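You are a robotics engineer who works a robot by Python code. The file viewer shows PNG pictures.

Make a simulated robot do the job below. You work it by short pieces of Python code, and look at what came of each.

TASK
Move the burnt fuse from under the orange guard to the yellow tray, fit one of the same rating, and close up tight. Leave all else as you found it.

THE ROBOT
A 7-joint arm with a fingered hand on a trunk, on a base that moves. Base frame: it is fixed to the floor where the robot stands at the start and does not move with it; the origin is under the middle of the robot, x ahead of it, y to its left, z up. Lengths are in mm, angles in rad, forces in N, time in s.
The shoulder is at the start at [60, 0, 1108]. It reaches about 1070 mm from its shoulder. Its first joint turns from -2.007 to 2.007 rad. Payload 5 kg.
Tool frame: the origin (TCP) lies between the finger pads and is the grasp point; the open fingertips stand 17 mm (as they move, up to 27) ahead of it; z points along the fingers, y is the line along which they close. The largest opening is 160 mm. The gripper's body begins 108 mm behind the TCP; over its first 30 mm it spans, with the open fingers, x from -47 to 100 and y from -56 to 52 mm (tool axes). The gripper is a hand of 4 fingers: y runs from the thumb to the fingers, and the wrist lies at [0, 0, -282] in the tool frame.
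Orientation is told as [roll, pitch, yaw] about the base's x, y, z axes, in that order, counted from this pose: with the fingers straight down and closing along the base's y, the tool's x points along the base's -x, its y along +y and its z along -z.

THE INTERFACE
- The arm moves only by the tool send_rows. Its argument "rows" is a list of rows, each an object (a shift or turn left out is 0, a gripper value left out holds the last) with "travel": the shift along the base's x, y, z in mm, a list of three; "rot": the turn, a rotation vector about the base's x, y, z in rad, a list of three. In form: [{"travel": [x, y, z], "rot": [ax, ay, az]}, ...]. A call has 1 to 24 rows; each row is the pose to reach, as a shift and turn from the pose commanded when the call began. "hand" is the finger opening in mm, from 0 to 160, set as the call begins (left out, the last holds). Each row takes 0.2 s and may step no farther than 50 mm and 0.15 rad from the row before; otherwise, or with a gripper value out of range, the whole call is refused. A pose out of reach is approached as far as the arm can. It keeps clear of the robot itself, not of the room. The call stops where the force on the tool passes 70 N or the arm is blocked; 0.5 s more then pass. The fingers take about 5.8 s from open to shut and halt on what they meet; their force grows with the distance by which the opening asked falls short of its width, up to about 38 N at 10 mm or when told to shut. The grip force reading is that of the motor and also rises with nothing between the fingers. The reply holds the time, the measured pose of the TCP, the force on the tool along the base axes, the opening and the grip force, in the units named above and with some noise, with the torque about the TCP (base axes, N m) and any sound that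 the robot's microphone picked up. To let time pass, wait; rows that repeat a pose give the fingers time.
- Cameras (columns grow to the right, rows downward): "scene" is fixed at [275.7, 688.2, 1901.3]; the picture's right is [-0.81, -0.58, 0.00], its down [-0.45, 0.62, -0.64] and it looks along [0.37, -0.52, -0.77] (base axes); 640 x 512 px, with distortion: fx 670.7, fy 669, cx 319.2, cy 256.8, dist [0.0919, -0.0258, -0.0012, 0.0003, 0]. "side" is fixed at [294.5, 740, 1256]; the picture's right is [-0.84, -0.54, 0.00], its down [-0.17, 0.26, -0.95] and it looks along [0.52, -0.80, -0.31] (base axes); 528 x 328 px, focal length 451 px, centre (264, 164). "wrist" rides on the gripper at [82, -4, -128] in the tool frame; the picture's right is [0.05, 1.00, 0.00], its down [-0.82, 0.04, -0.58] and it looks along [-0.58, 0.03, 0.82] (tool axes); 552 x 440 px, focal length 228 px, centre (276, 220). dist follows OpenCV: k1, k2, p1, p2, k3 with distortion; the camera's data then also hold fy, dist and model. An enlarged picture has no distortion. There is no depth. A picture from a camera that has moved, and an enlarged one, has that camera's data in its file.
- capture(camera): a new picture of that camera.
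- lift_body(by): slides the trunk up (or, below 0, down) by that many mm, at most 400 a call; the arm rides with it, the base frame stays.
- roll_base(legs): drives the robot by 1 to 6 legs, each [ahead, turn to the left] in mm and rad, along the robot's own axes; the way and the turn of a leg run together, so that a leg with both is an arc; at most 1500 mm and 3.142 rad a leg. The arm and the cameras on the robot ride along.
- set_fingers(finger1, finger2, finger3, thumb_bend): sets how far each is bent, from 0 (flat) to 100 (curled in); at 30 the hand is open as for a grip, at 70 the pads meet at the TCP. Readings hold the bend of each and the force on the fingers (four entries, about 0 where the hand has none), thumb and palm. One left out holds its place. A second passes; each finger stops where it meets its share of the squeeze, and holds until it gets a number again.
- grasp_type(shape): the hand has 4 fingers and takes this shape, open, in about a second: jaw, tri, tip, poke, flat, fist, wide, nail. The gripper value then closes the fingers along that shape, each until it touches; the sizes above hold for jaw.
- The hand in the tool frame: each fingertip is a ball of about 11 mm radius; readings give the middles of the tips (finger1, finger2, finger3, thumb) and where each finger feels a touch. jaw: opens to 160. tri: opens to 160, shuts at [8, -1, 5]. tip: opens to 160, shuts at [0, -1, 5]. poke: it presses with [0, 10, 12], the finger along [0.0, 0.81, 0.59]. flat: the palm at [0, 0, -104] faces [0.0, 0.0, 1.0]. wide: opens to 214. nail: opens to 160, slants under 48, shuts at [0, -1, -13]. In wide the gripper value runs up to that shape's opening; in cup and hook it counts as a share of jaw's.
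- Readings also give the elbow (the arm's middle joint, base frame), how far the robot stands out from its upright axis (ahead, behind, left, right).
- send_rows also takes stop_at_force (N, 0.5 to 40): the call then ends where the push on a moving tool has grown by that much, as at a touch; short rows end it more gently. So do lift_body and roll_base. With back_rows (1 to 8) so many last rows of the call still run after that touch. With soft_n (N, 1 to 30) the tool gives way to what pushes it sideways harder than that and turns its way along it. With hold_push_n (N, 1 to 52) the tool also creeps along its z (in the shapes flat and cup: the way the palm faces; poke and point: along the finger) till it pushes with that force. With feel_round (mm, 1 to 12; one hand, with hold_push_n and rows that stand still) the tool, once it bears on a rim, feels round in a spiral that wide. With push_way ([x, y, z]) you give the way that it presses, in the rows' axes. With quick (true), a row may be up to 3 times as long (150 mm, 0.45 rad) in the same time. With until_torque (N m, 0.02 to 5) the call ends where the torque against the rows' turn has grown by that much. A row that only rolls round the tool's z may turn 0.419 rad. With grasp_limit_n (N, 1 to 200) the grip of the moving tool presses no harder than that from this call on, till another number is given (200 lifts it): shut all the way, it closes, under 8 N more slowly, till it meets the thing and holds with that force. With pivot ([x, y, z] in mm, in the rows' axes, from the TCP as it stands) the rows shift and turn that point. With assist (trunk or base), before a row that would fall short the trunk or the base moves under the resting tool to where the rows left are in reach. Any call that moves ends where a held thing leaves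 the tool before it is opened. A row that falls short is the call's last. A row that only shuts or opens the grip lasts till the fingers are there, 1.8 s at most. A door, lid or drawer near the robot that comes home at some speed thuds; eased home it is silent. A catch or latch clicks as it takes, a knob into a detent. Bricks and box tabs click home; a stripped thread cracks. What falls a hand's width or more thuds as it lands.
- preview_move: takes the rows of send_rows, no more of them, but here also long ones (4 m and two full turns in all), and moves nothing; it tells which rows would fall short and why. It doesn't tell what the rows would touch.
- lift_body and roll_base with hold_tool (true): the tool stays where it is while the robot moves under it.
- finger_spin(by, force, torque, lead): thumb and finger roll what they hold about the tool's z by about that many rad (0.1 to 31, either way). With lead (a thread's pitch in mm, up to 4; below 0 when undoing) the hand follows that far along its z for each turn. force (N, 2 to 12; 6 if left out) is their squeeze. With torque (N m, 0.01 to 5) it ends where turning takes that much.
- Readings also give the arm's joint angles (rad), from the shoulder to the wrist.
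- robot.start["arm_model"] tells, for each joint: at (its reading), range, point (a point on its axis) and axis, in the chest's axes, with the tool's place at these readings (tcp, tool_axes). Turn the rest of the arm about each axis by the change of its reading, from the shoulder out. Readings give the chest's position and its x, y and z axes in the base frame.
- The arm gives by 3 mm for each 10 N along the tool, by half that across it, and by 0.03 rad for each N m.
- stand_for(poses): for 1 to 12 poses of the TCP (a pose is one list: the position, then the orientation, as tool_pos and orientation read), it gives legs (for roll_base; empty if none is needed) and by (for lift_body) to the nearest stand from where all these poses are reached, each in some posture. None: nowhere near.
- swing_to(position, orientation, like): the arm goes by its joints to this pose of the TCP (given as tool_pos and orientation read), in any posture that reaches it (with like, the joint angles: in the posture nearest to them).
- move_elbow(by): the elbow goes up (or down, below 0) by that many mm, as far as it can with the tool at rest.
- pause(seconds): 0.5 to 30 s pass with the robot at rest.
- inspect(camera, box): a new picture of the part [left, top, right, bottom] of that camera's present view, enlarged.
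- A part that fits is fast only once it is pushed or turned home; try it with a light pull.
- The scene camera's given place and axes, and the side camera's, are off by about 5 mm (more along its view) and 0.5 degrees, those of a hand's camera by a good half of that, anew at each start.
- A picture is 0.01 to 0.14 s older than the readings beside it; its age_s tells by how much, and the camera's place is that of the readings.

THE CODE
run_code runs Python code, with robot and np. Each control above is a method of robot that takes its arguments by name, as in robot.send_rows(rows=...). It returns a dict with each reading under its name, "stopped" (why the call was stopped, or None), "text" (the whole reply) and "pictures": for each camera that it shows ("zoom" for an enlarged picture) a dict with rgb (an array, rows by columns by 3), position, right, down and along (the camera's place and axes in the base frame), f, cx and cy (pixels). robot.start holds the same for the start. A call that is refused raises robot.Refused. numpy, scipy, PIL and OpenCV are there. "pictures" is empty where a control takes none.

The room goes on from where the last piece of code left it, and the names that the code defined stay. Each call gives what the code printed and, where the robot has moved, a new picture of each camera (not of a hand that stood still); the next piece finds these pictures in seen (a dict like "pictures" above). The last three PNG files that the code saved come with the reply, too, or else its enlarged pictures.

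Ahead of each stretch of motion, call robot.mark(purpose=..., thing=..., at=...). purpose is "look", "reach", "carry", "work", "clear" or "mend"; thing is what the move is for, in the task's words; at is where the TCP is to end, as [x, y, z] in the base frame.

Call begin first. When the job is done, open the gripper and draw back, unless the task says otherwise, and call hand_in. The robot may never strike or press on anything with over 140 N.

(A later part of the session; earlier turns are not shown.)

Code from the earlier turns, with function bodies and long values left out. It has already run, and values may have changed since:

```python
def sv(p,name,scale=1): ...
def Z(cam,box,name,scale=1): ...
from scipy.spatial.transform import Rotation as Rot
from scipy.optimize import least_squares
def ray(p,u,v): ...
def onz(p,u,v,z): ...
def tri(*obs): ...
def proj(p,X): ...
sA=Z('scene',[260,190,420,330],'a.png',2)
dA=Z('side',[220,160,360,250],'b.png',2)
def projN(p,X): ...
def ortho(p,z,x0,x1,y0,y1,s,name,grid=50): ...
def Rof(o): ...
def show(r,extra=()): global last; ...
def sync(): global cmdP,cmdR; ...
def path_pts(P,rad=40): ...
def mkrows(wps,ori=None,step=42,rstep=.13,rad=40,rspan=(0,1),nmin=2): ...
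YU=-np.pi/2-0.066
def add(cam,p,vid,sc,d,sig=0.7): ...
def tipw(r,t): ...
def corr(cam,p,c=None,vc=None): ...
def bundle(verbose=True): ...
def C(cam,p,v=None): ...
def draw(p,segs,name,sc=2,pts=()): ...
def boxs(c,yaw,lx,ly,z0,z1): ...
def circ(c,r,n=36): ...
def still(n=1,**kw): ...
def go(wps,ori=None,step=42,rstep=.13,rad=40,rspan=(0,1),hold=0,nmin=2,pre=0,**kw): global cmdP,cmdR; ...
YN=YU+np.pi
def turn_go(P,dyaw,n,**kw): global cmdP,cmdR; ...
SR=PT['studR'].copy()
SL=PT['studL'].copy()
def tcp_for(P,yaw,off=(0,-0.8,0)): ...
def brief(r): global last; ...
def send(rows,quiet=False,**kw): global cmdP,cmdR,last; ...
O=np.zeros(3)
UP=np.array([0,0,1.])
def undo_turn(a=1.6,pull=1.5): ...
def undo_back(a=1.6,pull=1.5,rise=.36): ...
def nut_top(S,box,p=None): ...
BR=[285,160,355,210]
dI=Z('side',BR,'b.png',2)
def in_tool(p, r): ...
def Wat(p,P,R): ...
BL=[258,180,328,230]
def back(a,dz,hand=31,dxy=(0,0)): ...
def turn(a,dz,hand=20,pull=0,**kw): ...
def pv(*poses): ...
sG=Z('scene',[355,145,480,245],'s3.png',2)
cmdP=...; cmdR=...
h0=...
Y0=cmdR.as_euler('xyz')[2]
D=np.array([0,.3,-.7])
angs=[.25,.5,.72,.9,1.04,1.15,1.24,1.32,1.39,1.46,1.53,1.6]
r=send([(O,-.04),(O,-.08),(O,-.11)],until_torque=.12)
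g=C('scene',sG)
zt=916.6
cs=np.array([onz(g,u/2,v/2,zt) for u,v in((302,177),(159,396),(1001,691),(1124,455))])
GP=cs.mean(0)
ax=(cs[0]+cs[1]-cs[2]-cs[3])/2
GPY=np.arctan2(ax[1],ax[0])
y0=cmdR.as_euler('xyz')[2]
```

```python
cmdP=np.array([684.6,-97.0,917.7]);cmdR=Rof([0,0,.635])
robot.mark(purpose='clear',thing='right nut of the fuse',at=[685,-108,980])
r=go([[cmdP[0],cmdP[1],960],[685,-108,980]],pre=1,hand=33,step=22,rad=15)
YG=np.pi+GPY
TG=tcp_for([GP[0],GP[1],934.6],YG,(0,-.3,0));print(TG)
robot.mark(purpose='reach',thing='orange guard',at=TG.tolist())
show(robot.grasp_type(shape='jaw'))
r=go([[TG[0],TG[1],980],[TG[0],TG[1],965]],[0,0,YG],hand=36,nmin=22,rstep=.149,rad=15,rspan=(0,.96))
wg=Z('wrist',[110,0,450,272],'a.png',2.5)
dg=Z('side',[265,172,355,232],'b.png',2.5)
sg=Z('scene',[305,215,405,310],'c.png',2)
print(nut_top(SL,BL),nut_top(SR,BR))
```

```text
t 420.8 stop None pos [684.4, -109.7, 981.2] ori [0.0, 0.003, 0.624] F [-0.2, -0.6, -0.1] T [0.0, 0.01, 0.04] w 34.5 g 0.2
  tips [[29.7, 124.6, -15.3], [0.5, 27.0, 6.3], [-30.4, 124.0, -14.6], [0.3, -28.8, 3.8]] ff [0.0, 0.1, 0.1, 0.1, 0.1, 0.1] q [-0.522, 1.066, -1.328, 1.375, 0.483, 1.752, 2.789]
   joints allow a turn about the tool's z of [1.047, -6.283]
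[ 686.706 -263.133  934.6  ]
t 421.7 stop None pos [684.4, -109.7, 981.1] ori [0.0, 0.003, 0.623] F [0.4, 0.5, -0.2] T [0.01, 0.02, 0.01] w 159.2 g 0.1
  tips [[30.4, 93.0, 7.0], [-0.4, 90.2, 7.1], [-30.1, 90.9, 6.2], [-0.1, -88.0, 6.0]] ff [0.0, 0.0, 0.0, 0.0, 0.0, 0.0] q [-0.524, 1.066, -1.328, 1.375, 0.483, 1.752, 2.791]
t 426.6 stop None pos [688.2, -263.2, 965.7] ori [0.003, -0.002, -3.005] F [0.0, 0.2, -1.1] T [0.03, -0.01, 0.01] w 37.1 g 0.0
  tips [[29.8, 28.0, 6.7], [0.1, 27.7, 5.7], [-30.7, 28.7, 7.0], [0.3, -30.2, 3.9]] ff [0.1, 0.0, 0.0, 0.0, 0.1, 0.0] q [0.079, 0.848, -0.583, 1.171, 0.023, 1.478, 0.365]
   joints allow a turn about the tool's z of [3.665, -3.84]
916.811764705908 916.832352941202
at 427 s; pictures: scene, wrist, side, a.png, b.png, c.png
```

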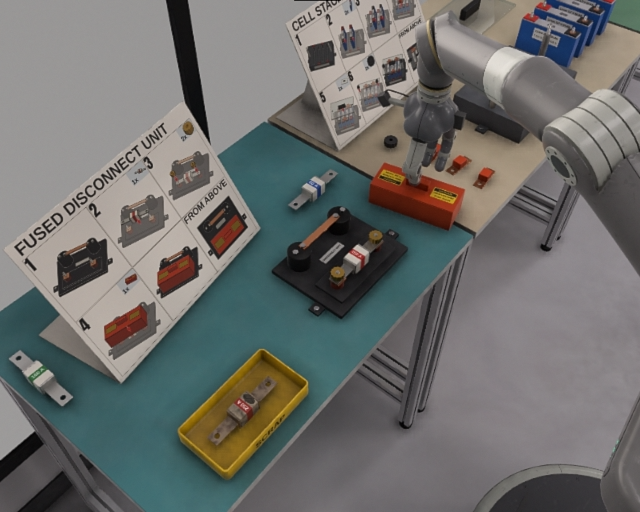

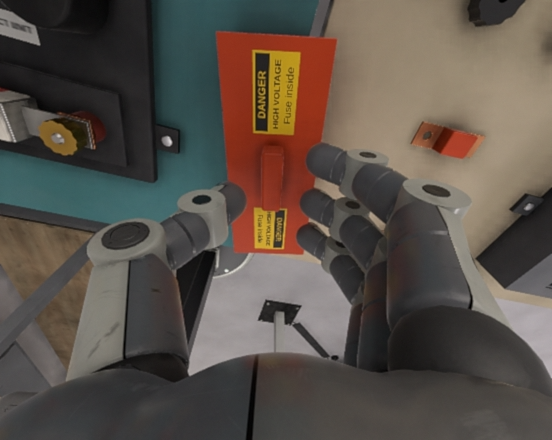

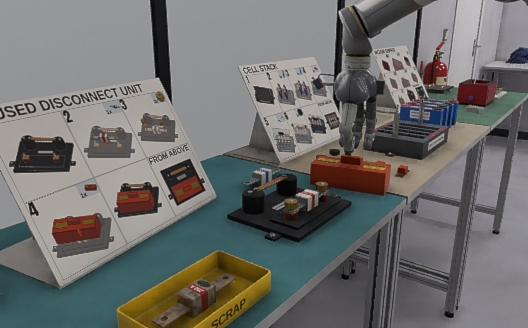

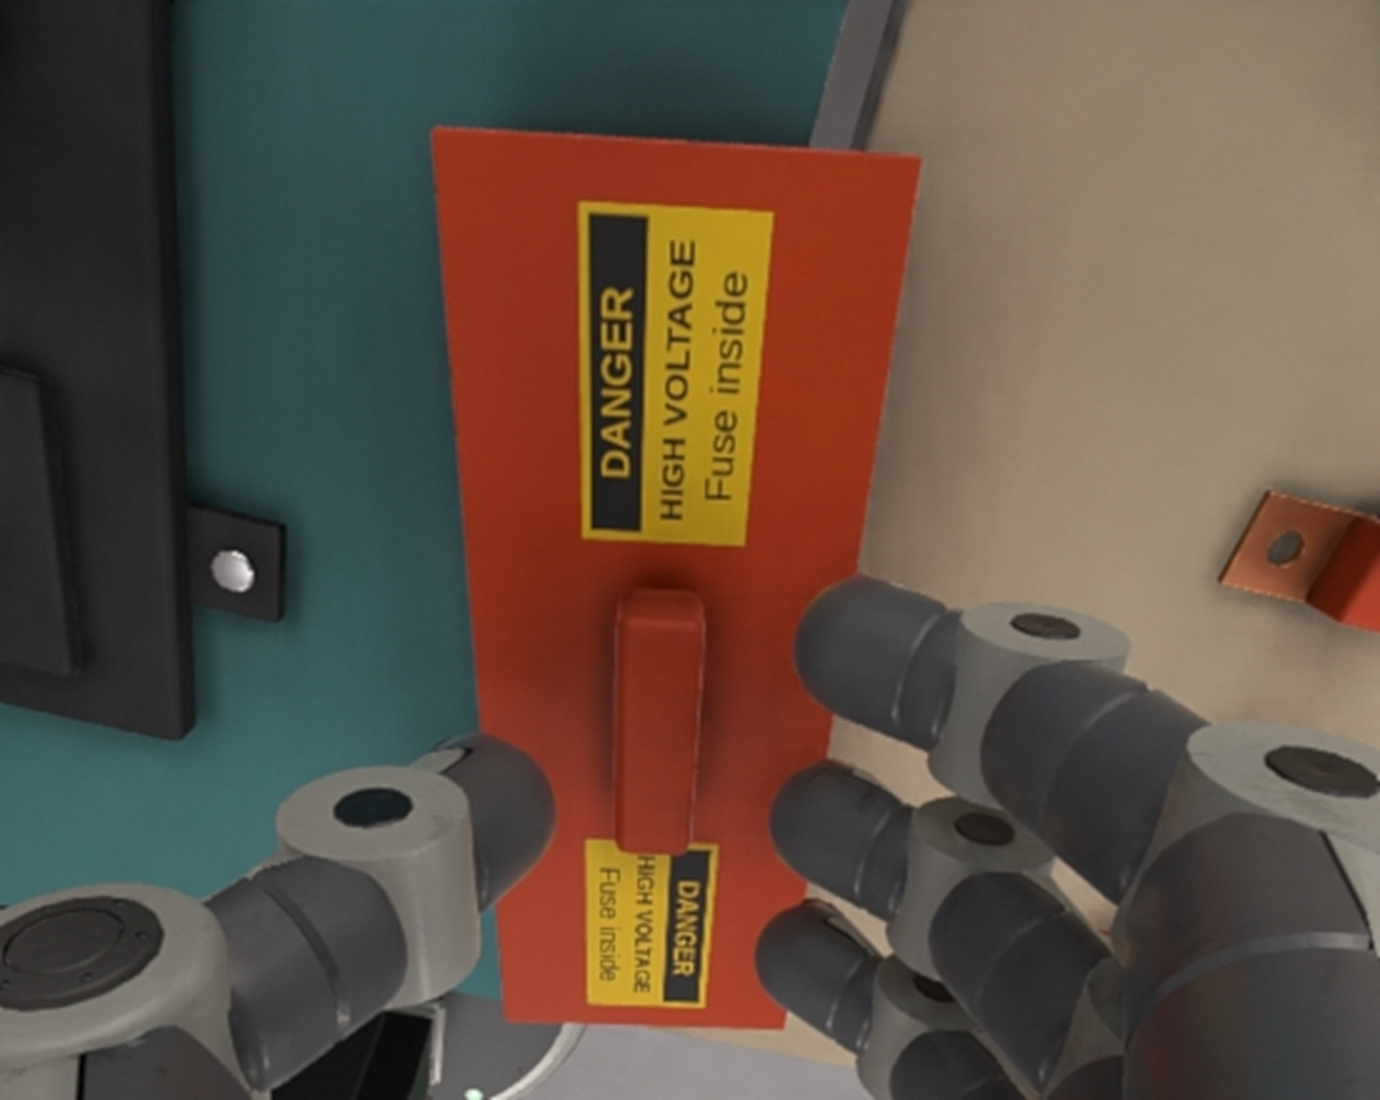

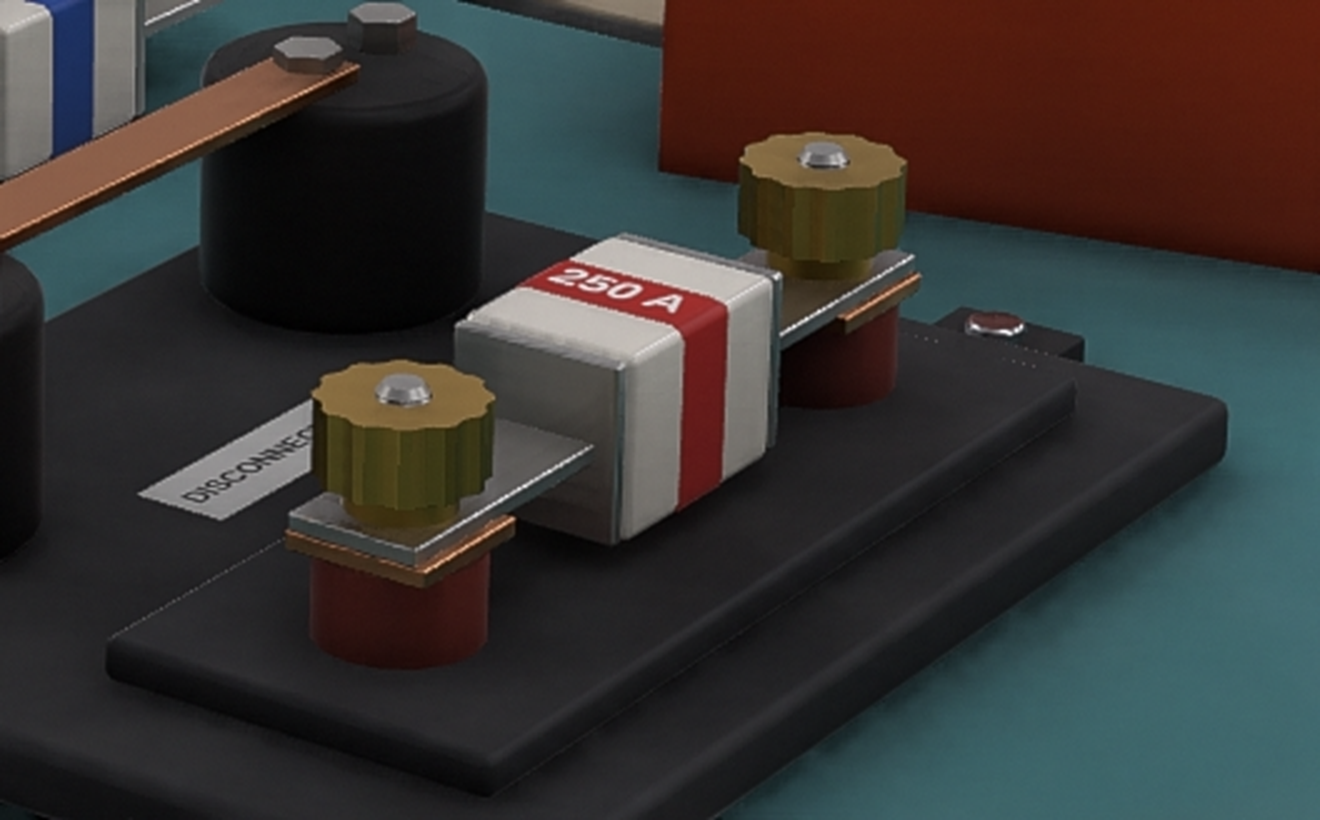

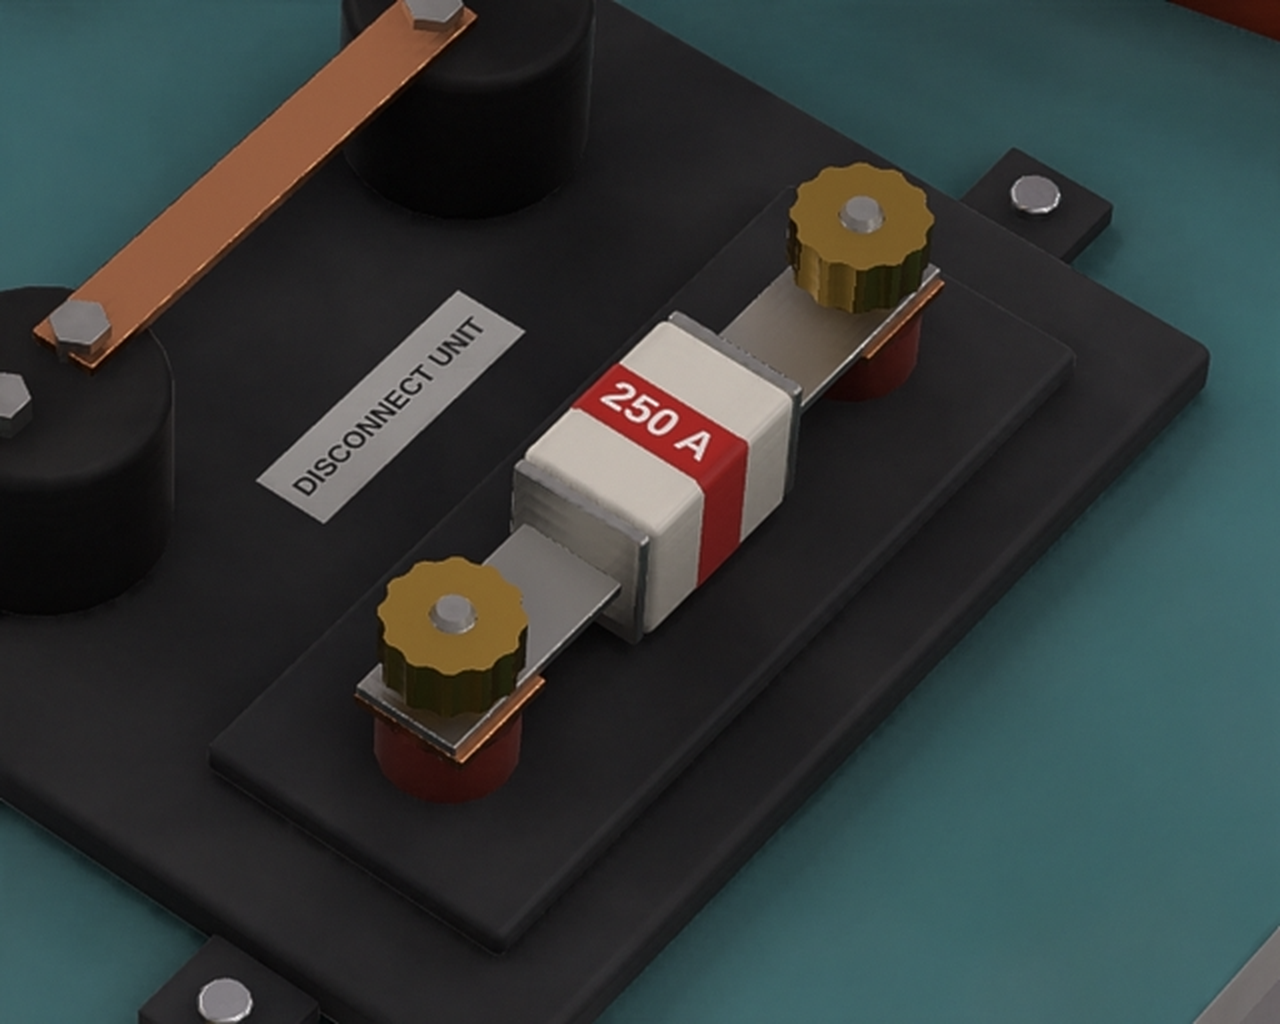

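```python
cmdR=Rof([0,0,YG-.01])
px=((432,127),(921,156),(784,1029),(505,1022))
def rect(w,px,z,sc):
    cs=np.array([onz(w,u/sc,v/sc,z) for u,v in px]);ax=(cs[0]+cs[1]-cs[2]-cs[3])/2
    return cs.mean(0),np.arctan2(ax[1],ax[0]),np.linalg.norm(ax),np.linalg.norm(cs[0]-cs[1]),np.linalg.norm(cs[2]-cs[3])
A=rect(Wat(wg,cmdP,cmdR),px,916.4,2.5);B=rect(C('wrist',wg),px,916.4,2.5);print(A,B,GP,GPY)
c=A[0]*.7+GP*.3
TG=tcp_for([c[0],c[1],934.3],YG,(0,0,0));print(TG)
assert np.linalg.norm(TG[:2]-cmdP[:2])<3
r=go([TG+[0,0,15],TG],[0,0,np.pi+A[1]],step=12,hand=28)
r=send([(O,0)],hand=6);print(r['fingertips'],r['finger forces'])
wh=Z('wrist',[110,0,450,272],'a.png',2.5)
```

```text
(array([ 687.027, -261.158,  916.4  ]), np.float64(0.14348213817330727), np.float64(181.7526982210852), np.float64(73.3709034916405), np.float64(73.61148928674524)) (array([ 687.178, -261.031,  916.4  ]), np.float64(0.14262870960510535), np.float64(181.36308177784198), np.float64(73.24945175929149), np.float64(73.44849138009917)) [ 686.662 -262.837  916.6  ] 0.1466412163435108
[ 686.918 -261.662  934.3  ]
t 427.7 stop None pos [686.8, -260.8, 935.5] ori [-0.001, -0.001, -3.0] F [-0.1, 0.0, 0.3] T [0.03, 0.0, 0.02] w 26.5 g 0.0
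  tips [[30.2, 24.3, 6.4], [0.0, 23.8, 6.1], [-29.7, 24.0, 5.6], [-0.9, -25.0, 4.7]] ff [0.0, 0.0, 0.0, 0.0, 0.2, 0.0] q [0.079, 0.876, -0.569, 1.201, 0.058, 1.408, 0.375]
   joints allow a turn about the tool's z of [3.665, -3.84]
t 428.8 stop None pos [686.7, -260.8, 935.7] ori [0.001, -0.001, -3.0] F [-0.05, 0.23, 0.2] T [-0.05, -0.01, 0.04] w 18.4 g 37.5 touch [[23.7, 10.8, 3.6], [-0.3, 10.0, 5.3], [-26.2, 10.3, 4.2], [0.6, -5.3, 1.3]] 
[[30.1, 16.2, 5.1], [0.4, 17.3, 5.3], [-30.2, 17.4, 5.9], [0.2, -15.1, 0.8]] [7.6, 11.6, 9.7, 0.0, 29.8, 0.0]
at 429 s; pictures: scene, wrist, side, a.png
```

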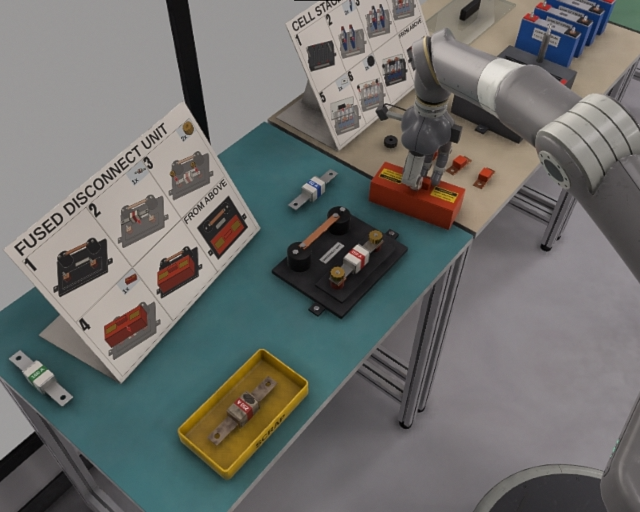

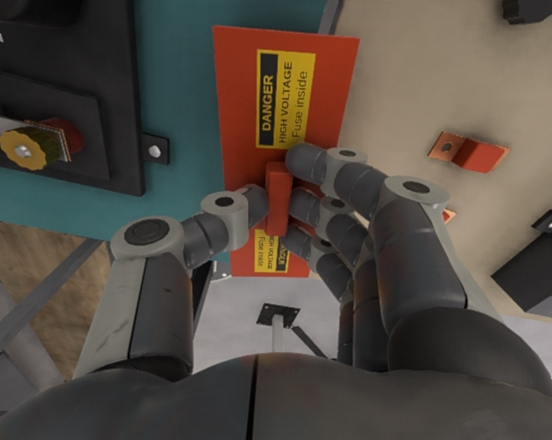

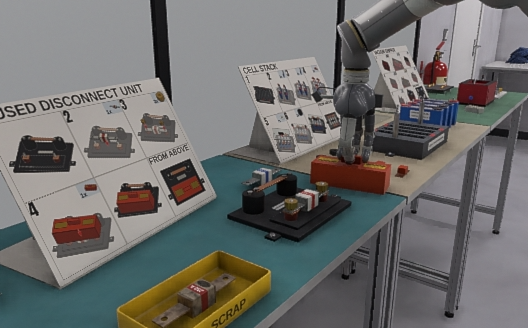

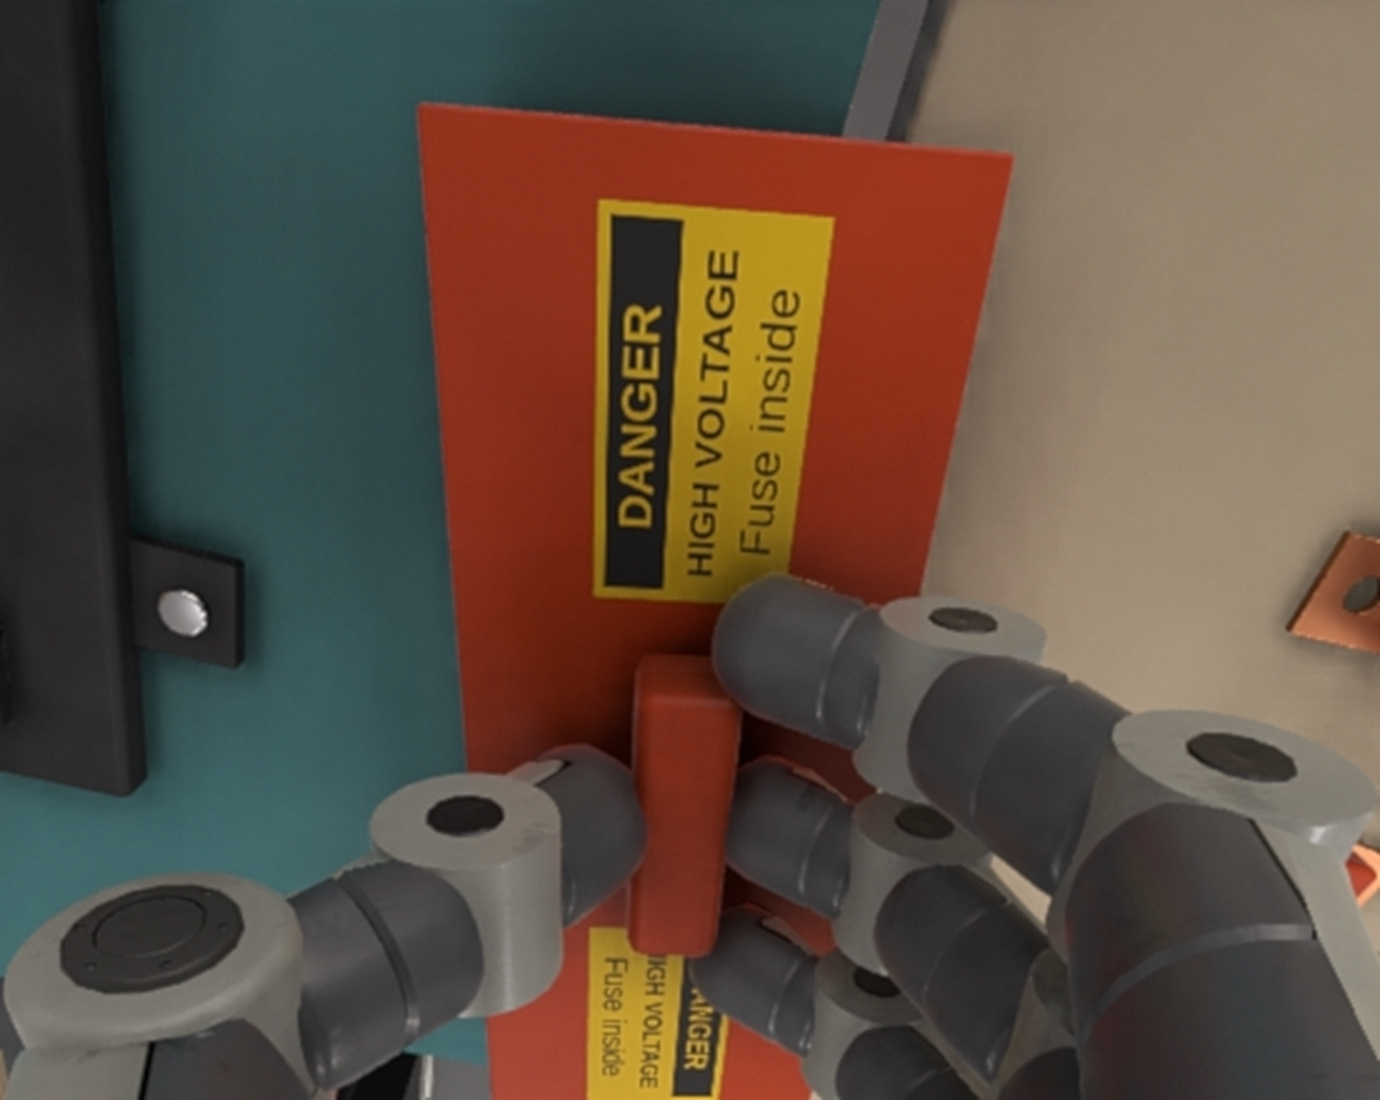

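```python
dh_=Z('side',[302,138,402,200],'b.png',2.5)
sh_=Z('scene',[355,145,480,245],'c.png',2)
wh=Z('wrist',[105,15,455,294],'a.png',2.5)
```

```text
at 429 s; pictures: b.png, c.png, a.png
```

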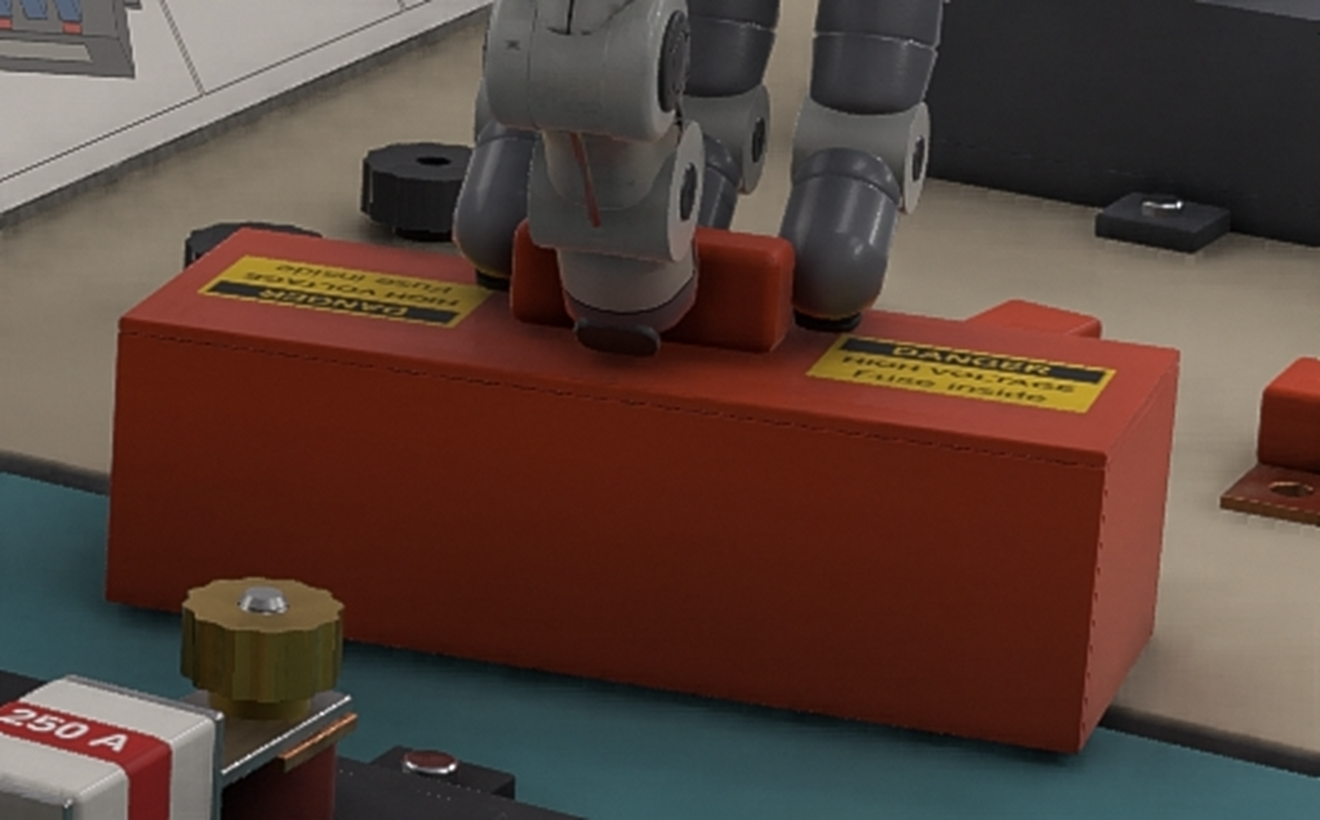

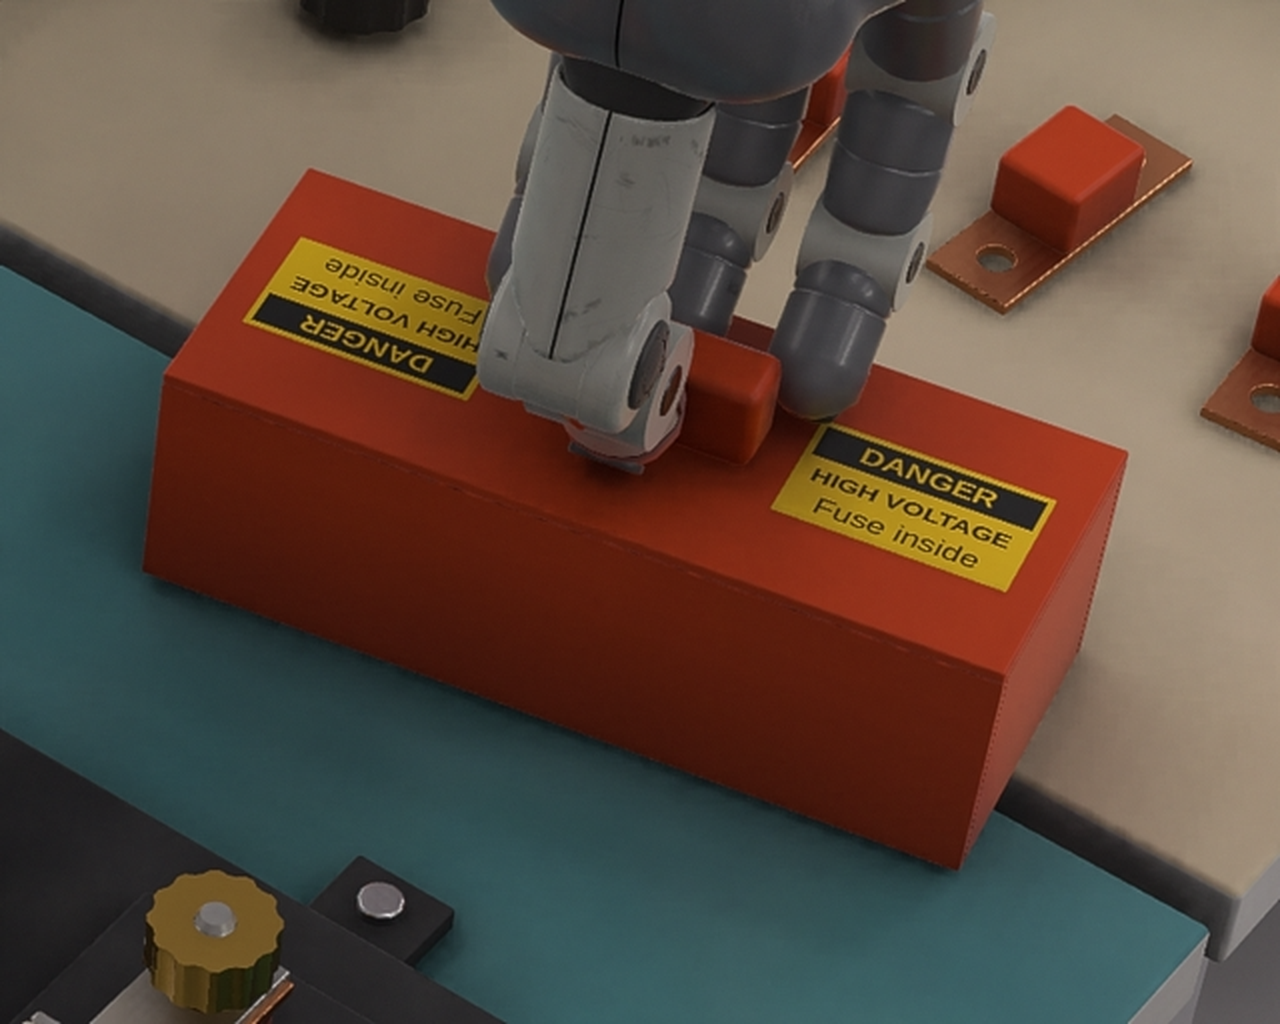

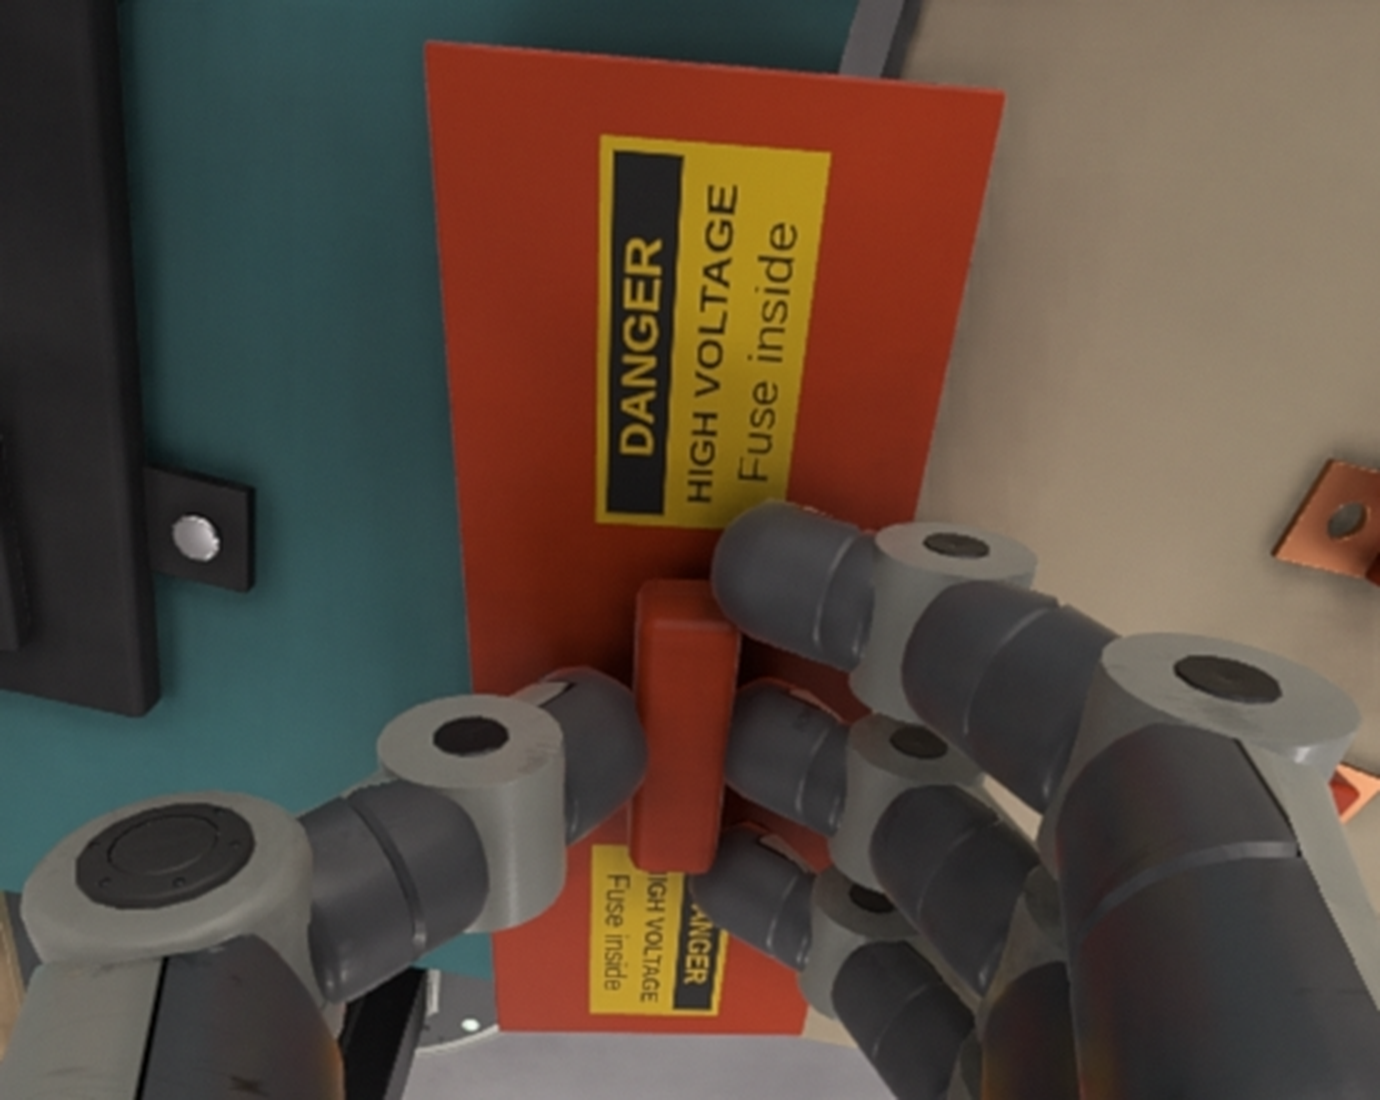

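```python
def gpt(k): return np.array([91*k[0],37*k[1],-55.4*k[2]],float)
def fitG(obs,x0):
    def res(x):
        R=Rot.from_euler('xyz',x[3:]);return np.concatenate([(proj(p,x[:3]+R.apply(gpt(k)))-np.array(q)/sc) for p,sc,d in obs for k,q in d.items()])
    s=least_squares(res,x0);print('fit',s.x,'rms',np.sqrt((s.fun**2).mean()));return s.x[:3],Rot.from_euler('xyz',s.x[3:])
G0p,G0R=fitG([(C('scene',sA),2,{(1,1,0):(863,171),(1,-1,0):(1083,299),(-1,-1,0):(666,719),(-1,1,0):(436,571),(1,-1,1):(1064,436),(-1,-1,1):(659,849),(-1,1,1):(435,703)}),
 (C('side',dA),2,{(1,1,0):(708,85),(1,-1,0):(922,132),(-1,-1,0):(594,326),(-1,1,0):(358,260),(1,-1,1):(914,307),(-1,-1,1):(589,522),(-1,1,1):(358,447)})],[689,-37,929,0,0,YU])
Gp,GR=fitG([(C('scene',sh_),2,{(1,-1,0):(309,169),(1,1,0):(165,375),(-1,1,0):(1004,675),(-1,-1,0):(1128,452),(1,1,1):(144,571),(-1,1,1):(961,869)}),
 (C('side',dh_),2.5,{(1,-1,0):(241,227),(1,1,0):(119,320),(-1,1,0):(1105,455),(-1,-1,0):(1180,351),(1,1,1):(107,599),(-1,1,1):(1079,753),(-1,-1,1):(1154,633)})],[687,-263,918,0,0,.14])
relp=cmdR.inv().apply(Gp-cmdP);relR=cmdR.inv()*GR
GTR=Rof([0,0,G0R.as_euler('xyz')[2]])
TRg=GTR*relR.inv();TPg=G0p-TRg.apply(relp);print(TPg,TRg.as_euler('xyz'))
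robot.mark(purpose='carry',thing='orange guard',at=TPg.tolist())
wps=[[cmdP[0],cmdP[1],1016],[TPg[0],TPg[1],1016],TPg+[0,0,16]]
rows=mkrows(wps,TRg.as_euler('xyz'),28,.148,22,(.14,.8));print(len(rows),np.linalg.norm(np.diff([[0,0,0]]+[q['rot'] for q in rows],axis=0),axis=1).max())
for q in rows: print((cmdP+q['travel']).round(0),round(q['rot'][2],2),end='; ')
print(robot.preview_move(rows=rows)['text'])
```

```text
fit [689.018 -37.039 928.961  -0.001   0.003  -1.64 ] rms 0.5203940500300281
fit [ 687.285 -265.627  917.56     0.033    0.       0.138] rms 0.5448858739811346
[693.521 -37.529 945.561] [ 0.033 -0.     1.508]
20 0.1451394498396963
[ 687. -262.  942.] -0.0; [ 687. -262.  958.] -0.0; [ 687. -262.  976.] -0.0; [ 687. -262.  995.] -0.1; [ 687. -255. 1012.] -0.24; [ 688. -237. 1016.] -0.39; [ 688. -219. 1016.] -0.53; [ 689. -200. 1016.] -0.68; [ 689. -182. 1016.] -0.82; [ 690. -163. 1016.] -0.97; [ 690. -145. 1016.] -1.11; [ 691. -126. 1016.] -1.26; [ 691. -108. 1016.] -1.4; [ 692.  -89. 1016.] -1.55; [ 693.  -71. 1016.] -1.69; [ 693.  -52. 1015.] -1.78; [ 693.  -39. 1004.] -1.78; [694. -38. 985.] -1.78; [694. -38. 969.] -1.78; [694. -38. 962.] -1.78; every row is in reach
fingertips at the last pose, as now bent (base frame): [[675.0, -66.0, 958.0], [675.0, -36.0, 958.0], [678.0, -6.0, 958.0], [708.0, -38.0, 961.0]]
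at 429 s; pictures: scene, wrist, side
```

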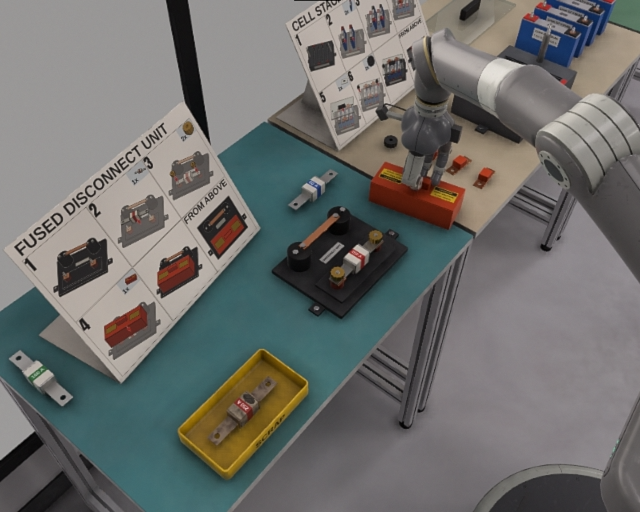

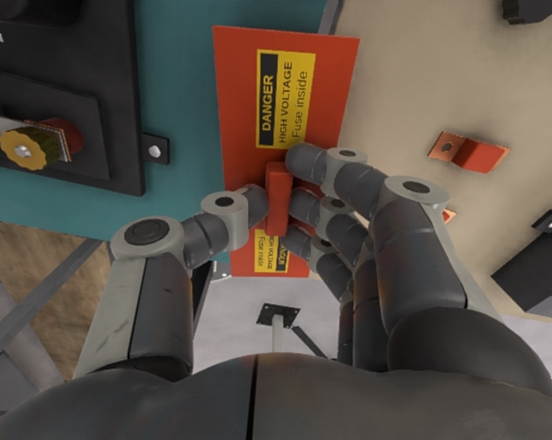

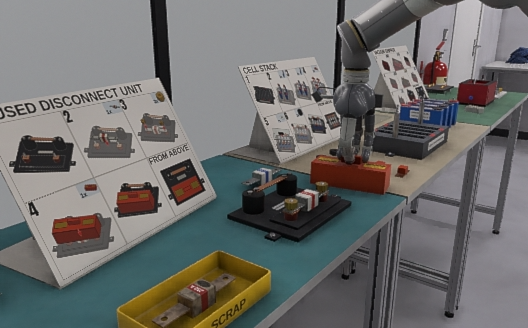

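```python
wps=[[cmdP[0],cmdP[1],1016],[TPg[0],TPg[1],1016],[TPg[0],TPg[1],998]]
r=go(wps,TRg.as_euler('xyz'),step=28,rstep=.148,rad=22,rspan=(.14,.93))
di=Z('side',[255,145,365,225],'b.png',2.5)
si=Z('scene',[295,185,420,305],'c.png',2)
wi=Z('wrist',[105,15,455,294],'a.png',2.5)
```

```text
t 432.7 stop None pos [694.1, -36.6, 998.1] ori [0.037, 0.001, 1.512] F [-0.9, 0.0, -1.2] T [0.02, -0.02, -0.02] w 18.0 g 38.0
  tips [[30.1, 16.2, 5.1], [0.4, 17.3, 5.3], [-29.7, 15.5, 4.9], [0.2, -15.1, 0.8]] ff [7.8, 12.1, 9.5, 0.2, 30.6, 0.0] q [-0.546, 0.927, -1.112, 1.309, 0.284, 1.698, 2.154]
   touch [[23.4, 10.8, 3.8], [0.2, 9.7, 5.4], [-26.0, 10.2, 4.7], [-0.1, -4.6, 1.6]]
   joints allow a turn about the tool's z of [1.745, -5.934]
at 433 s; pictures: scene, wrist, side, b.png, c.png, a.png
```

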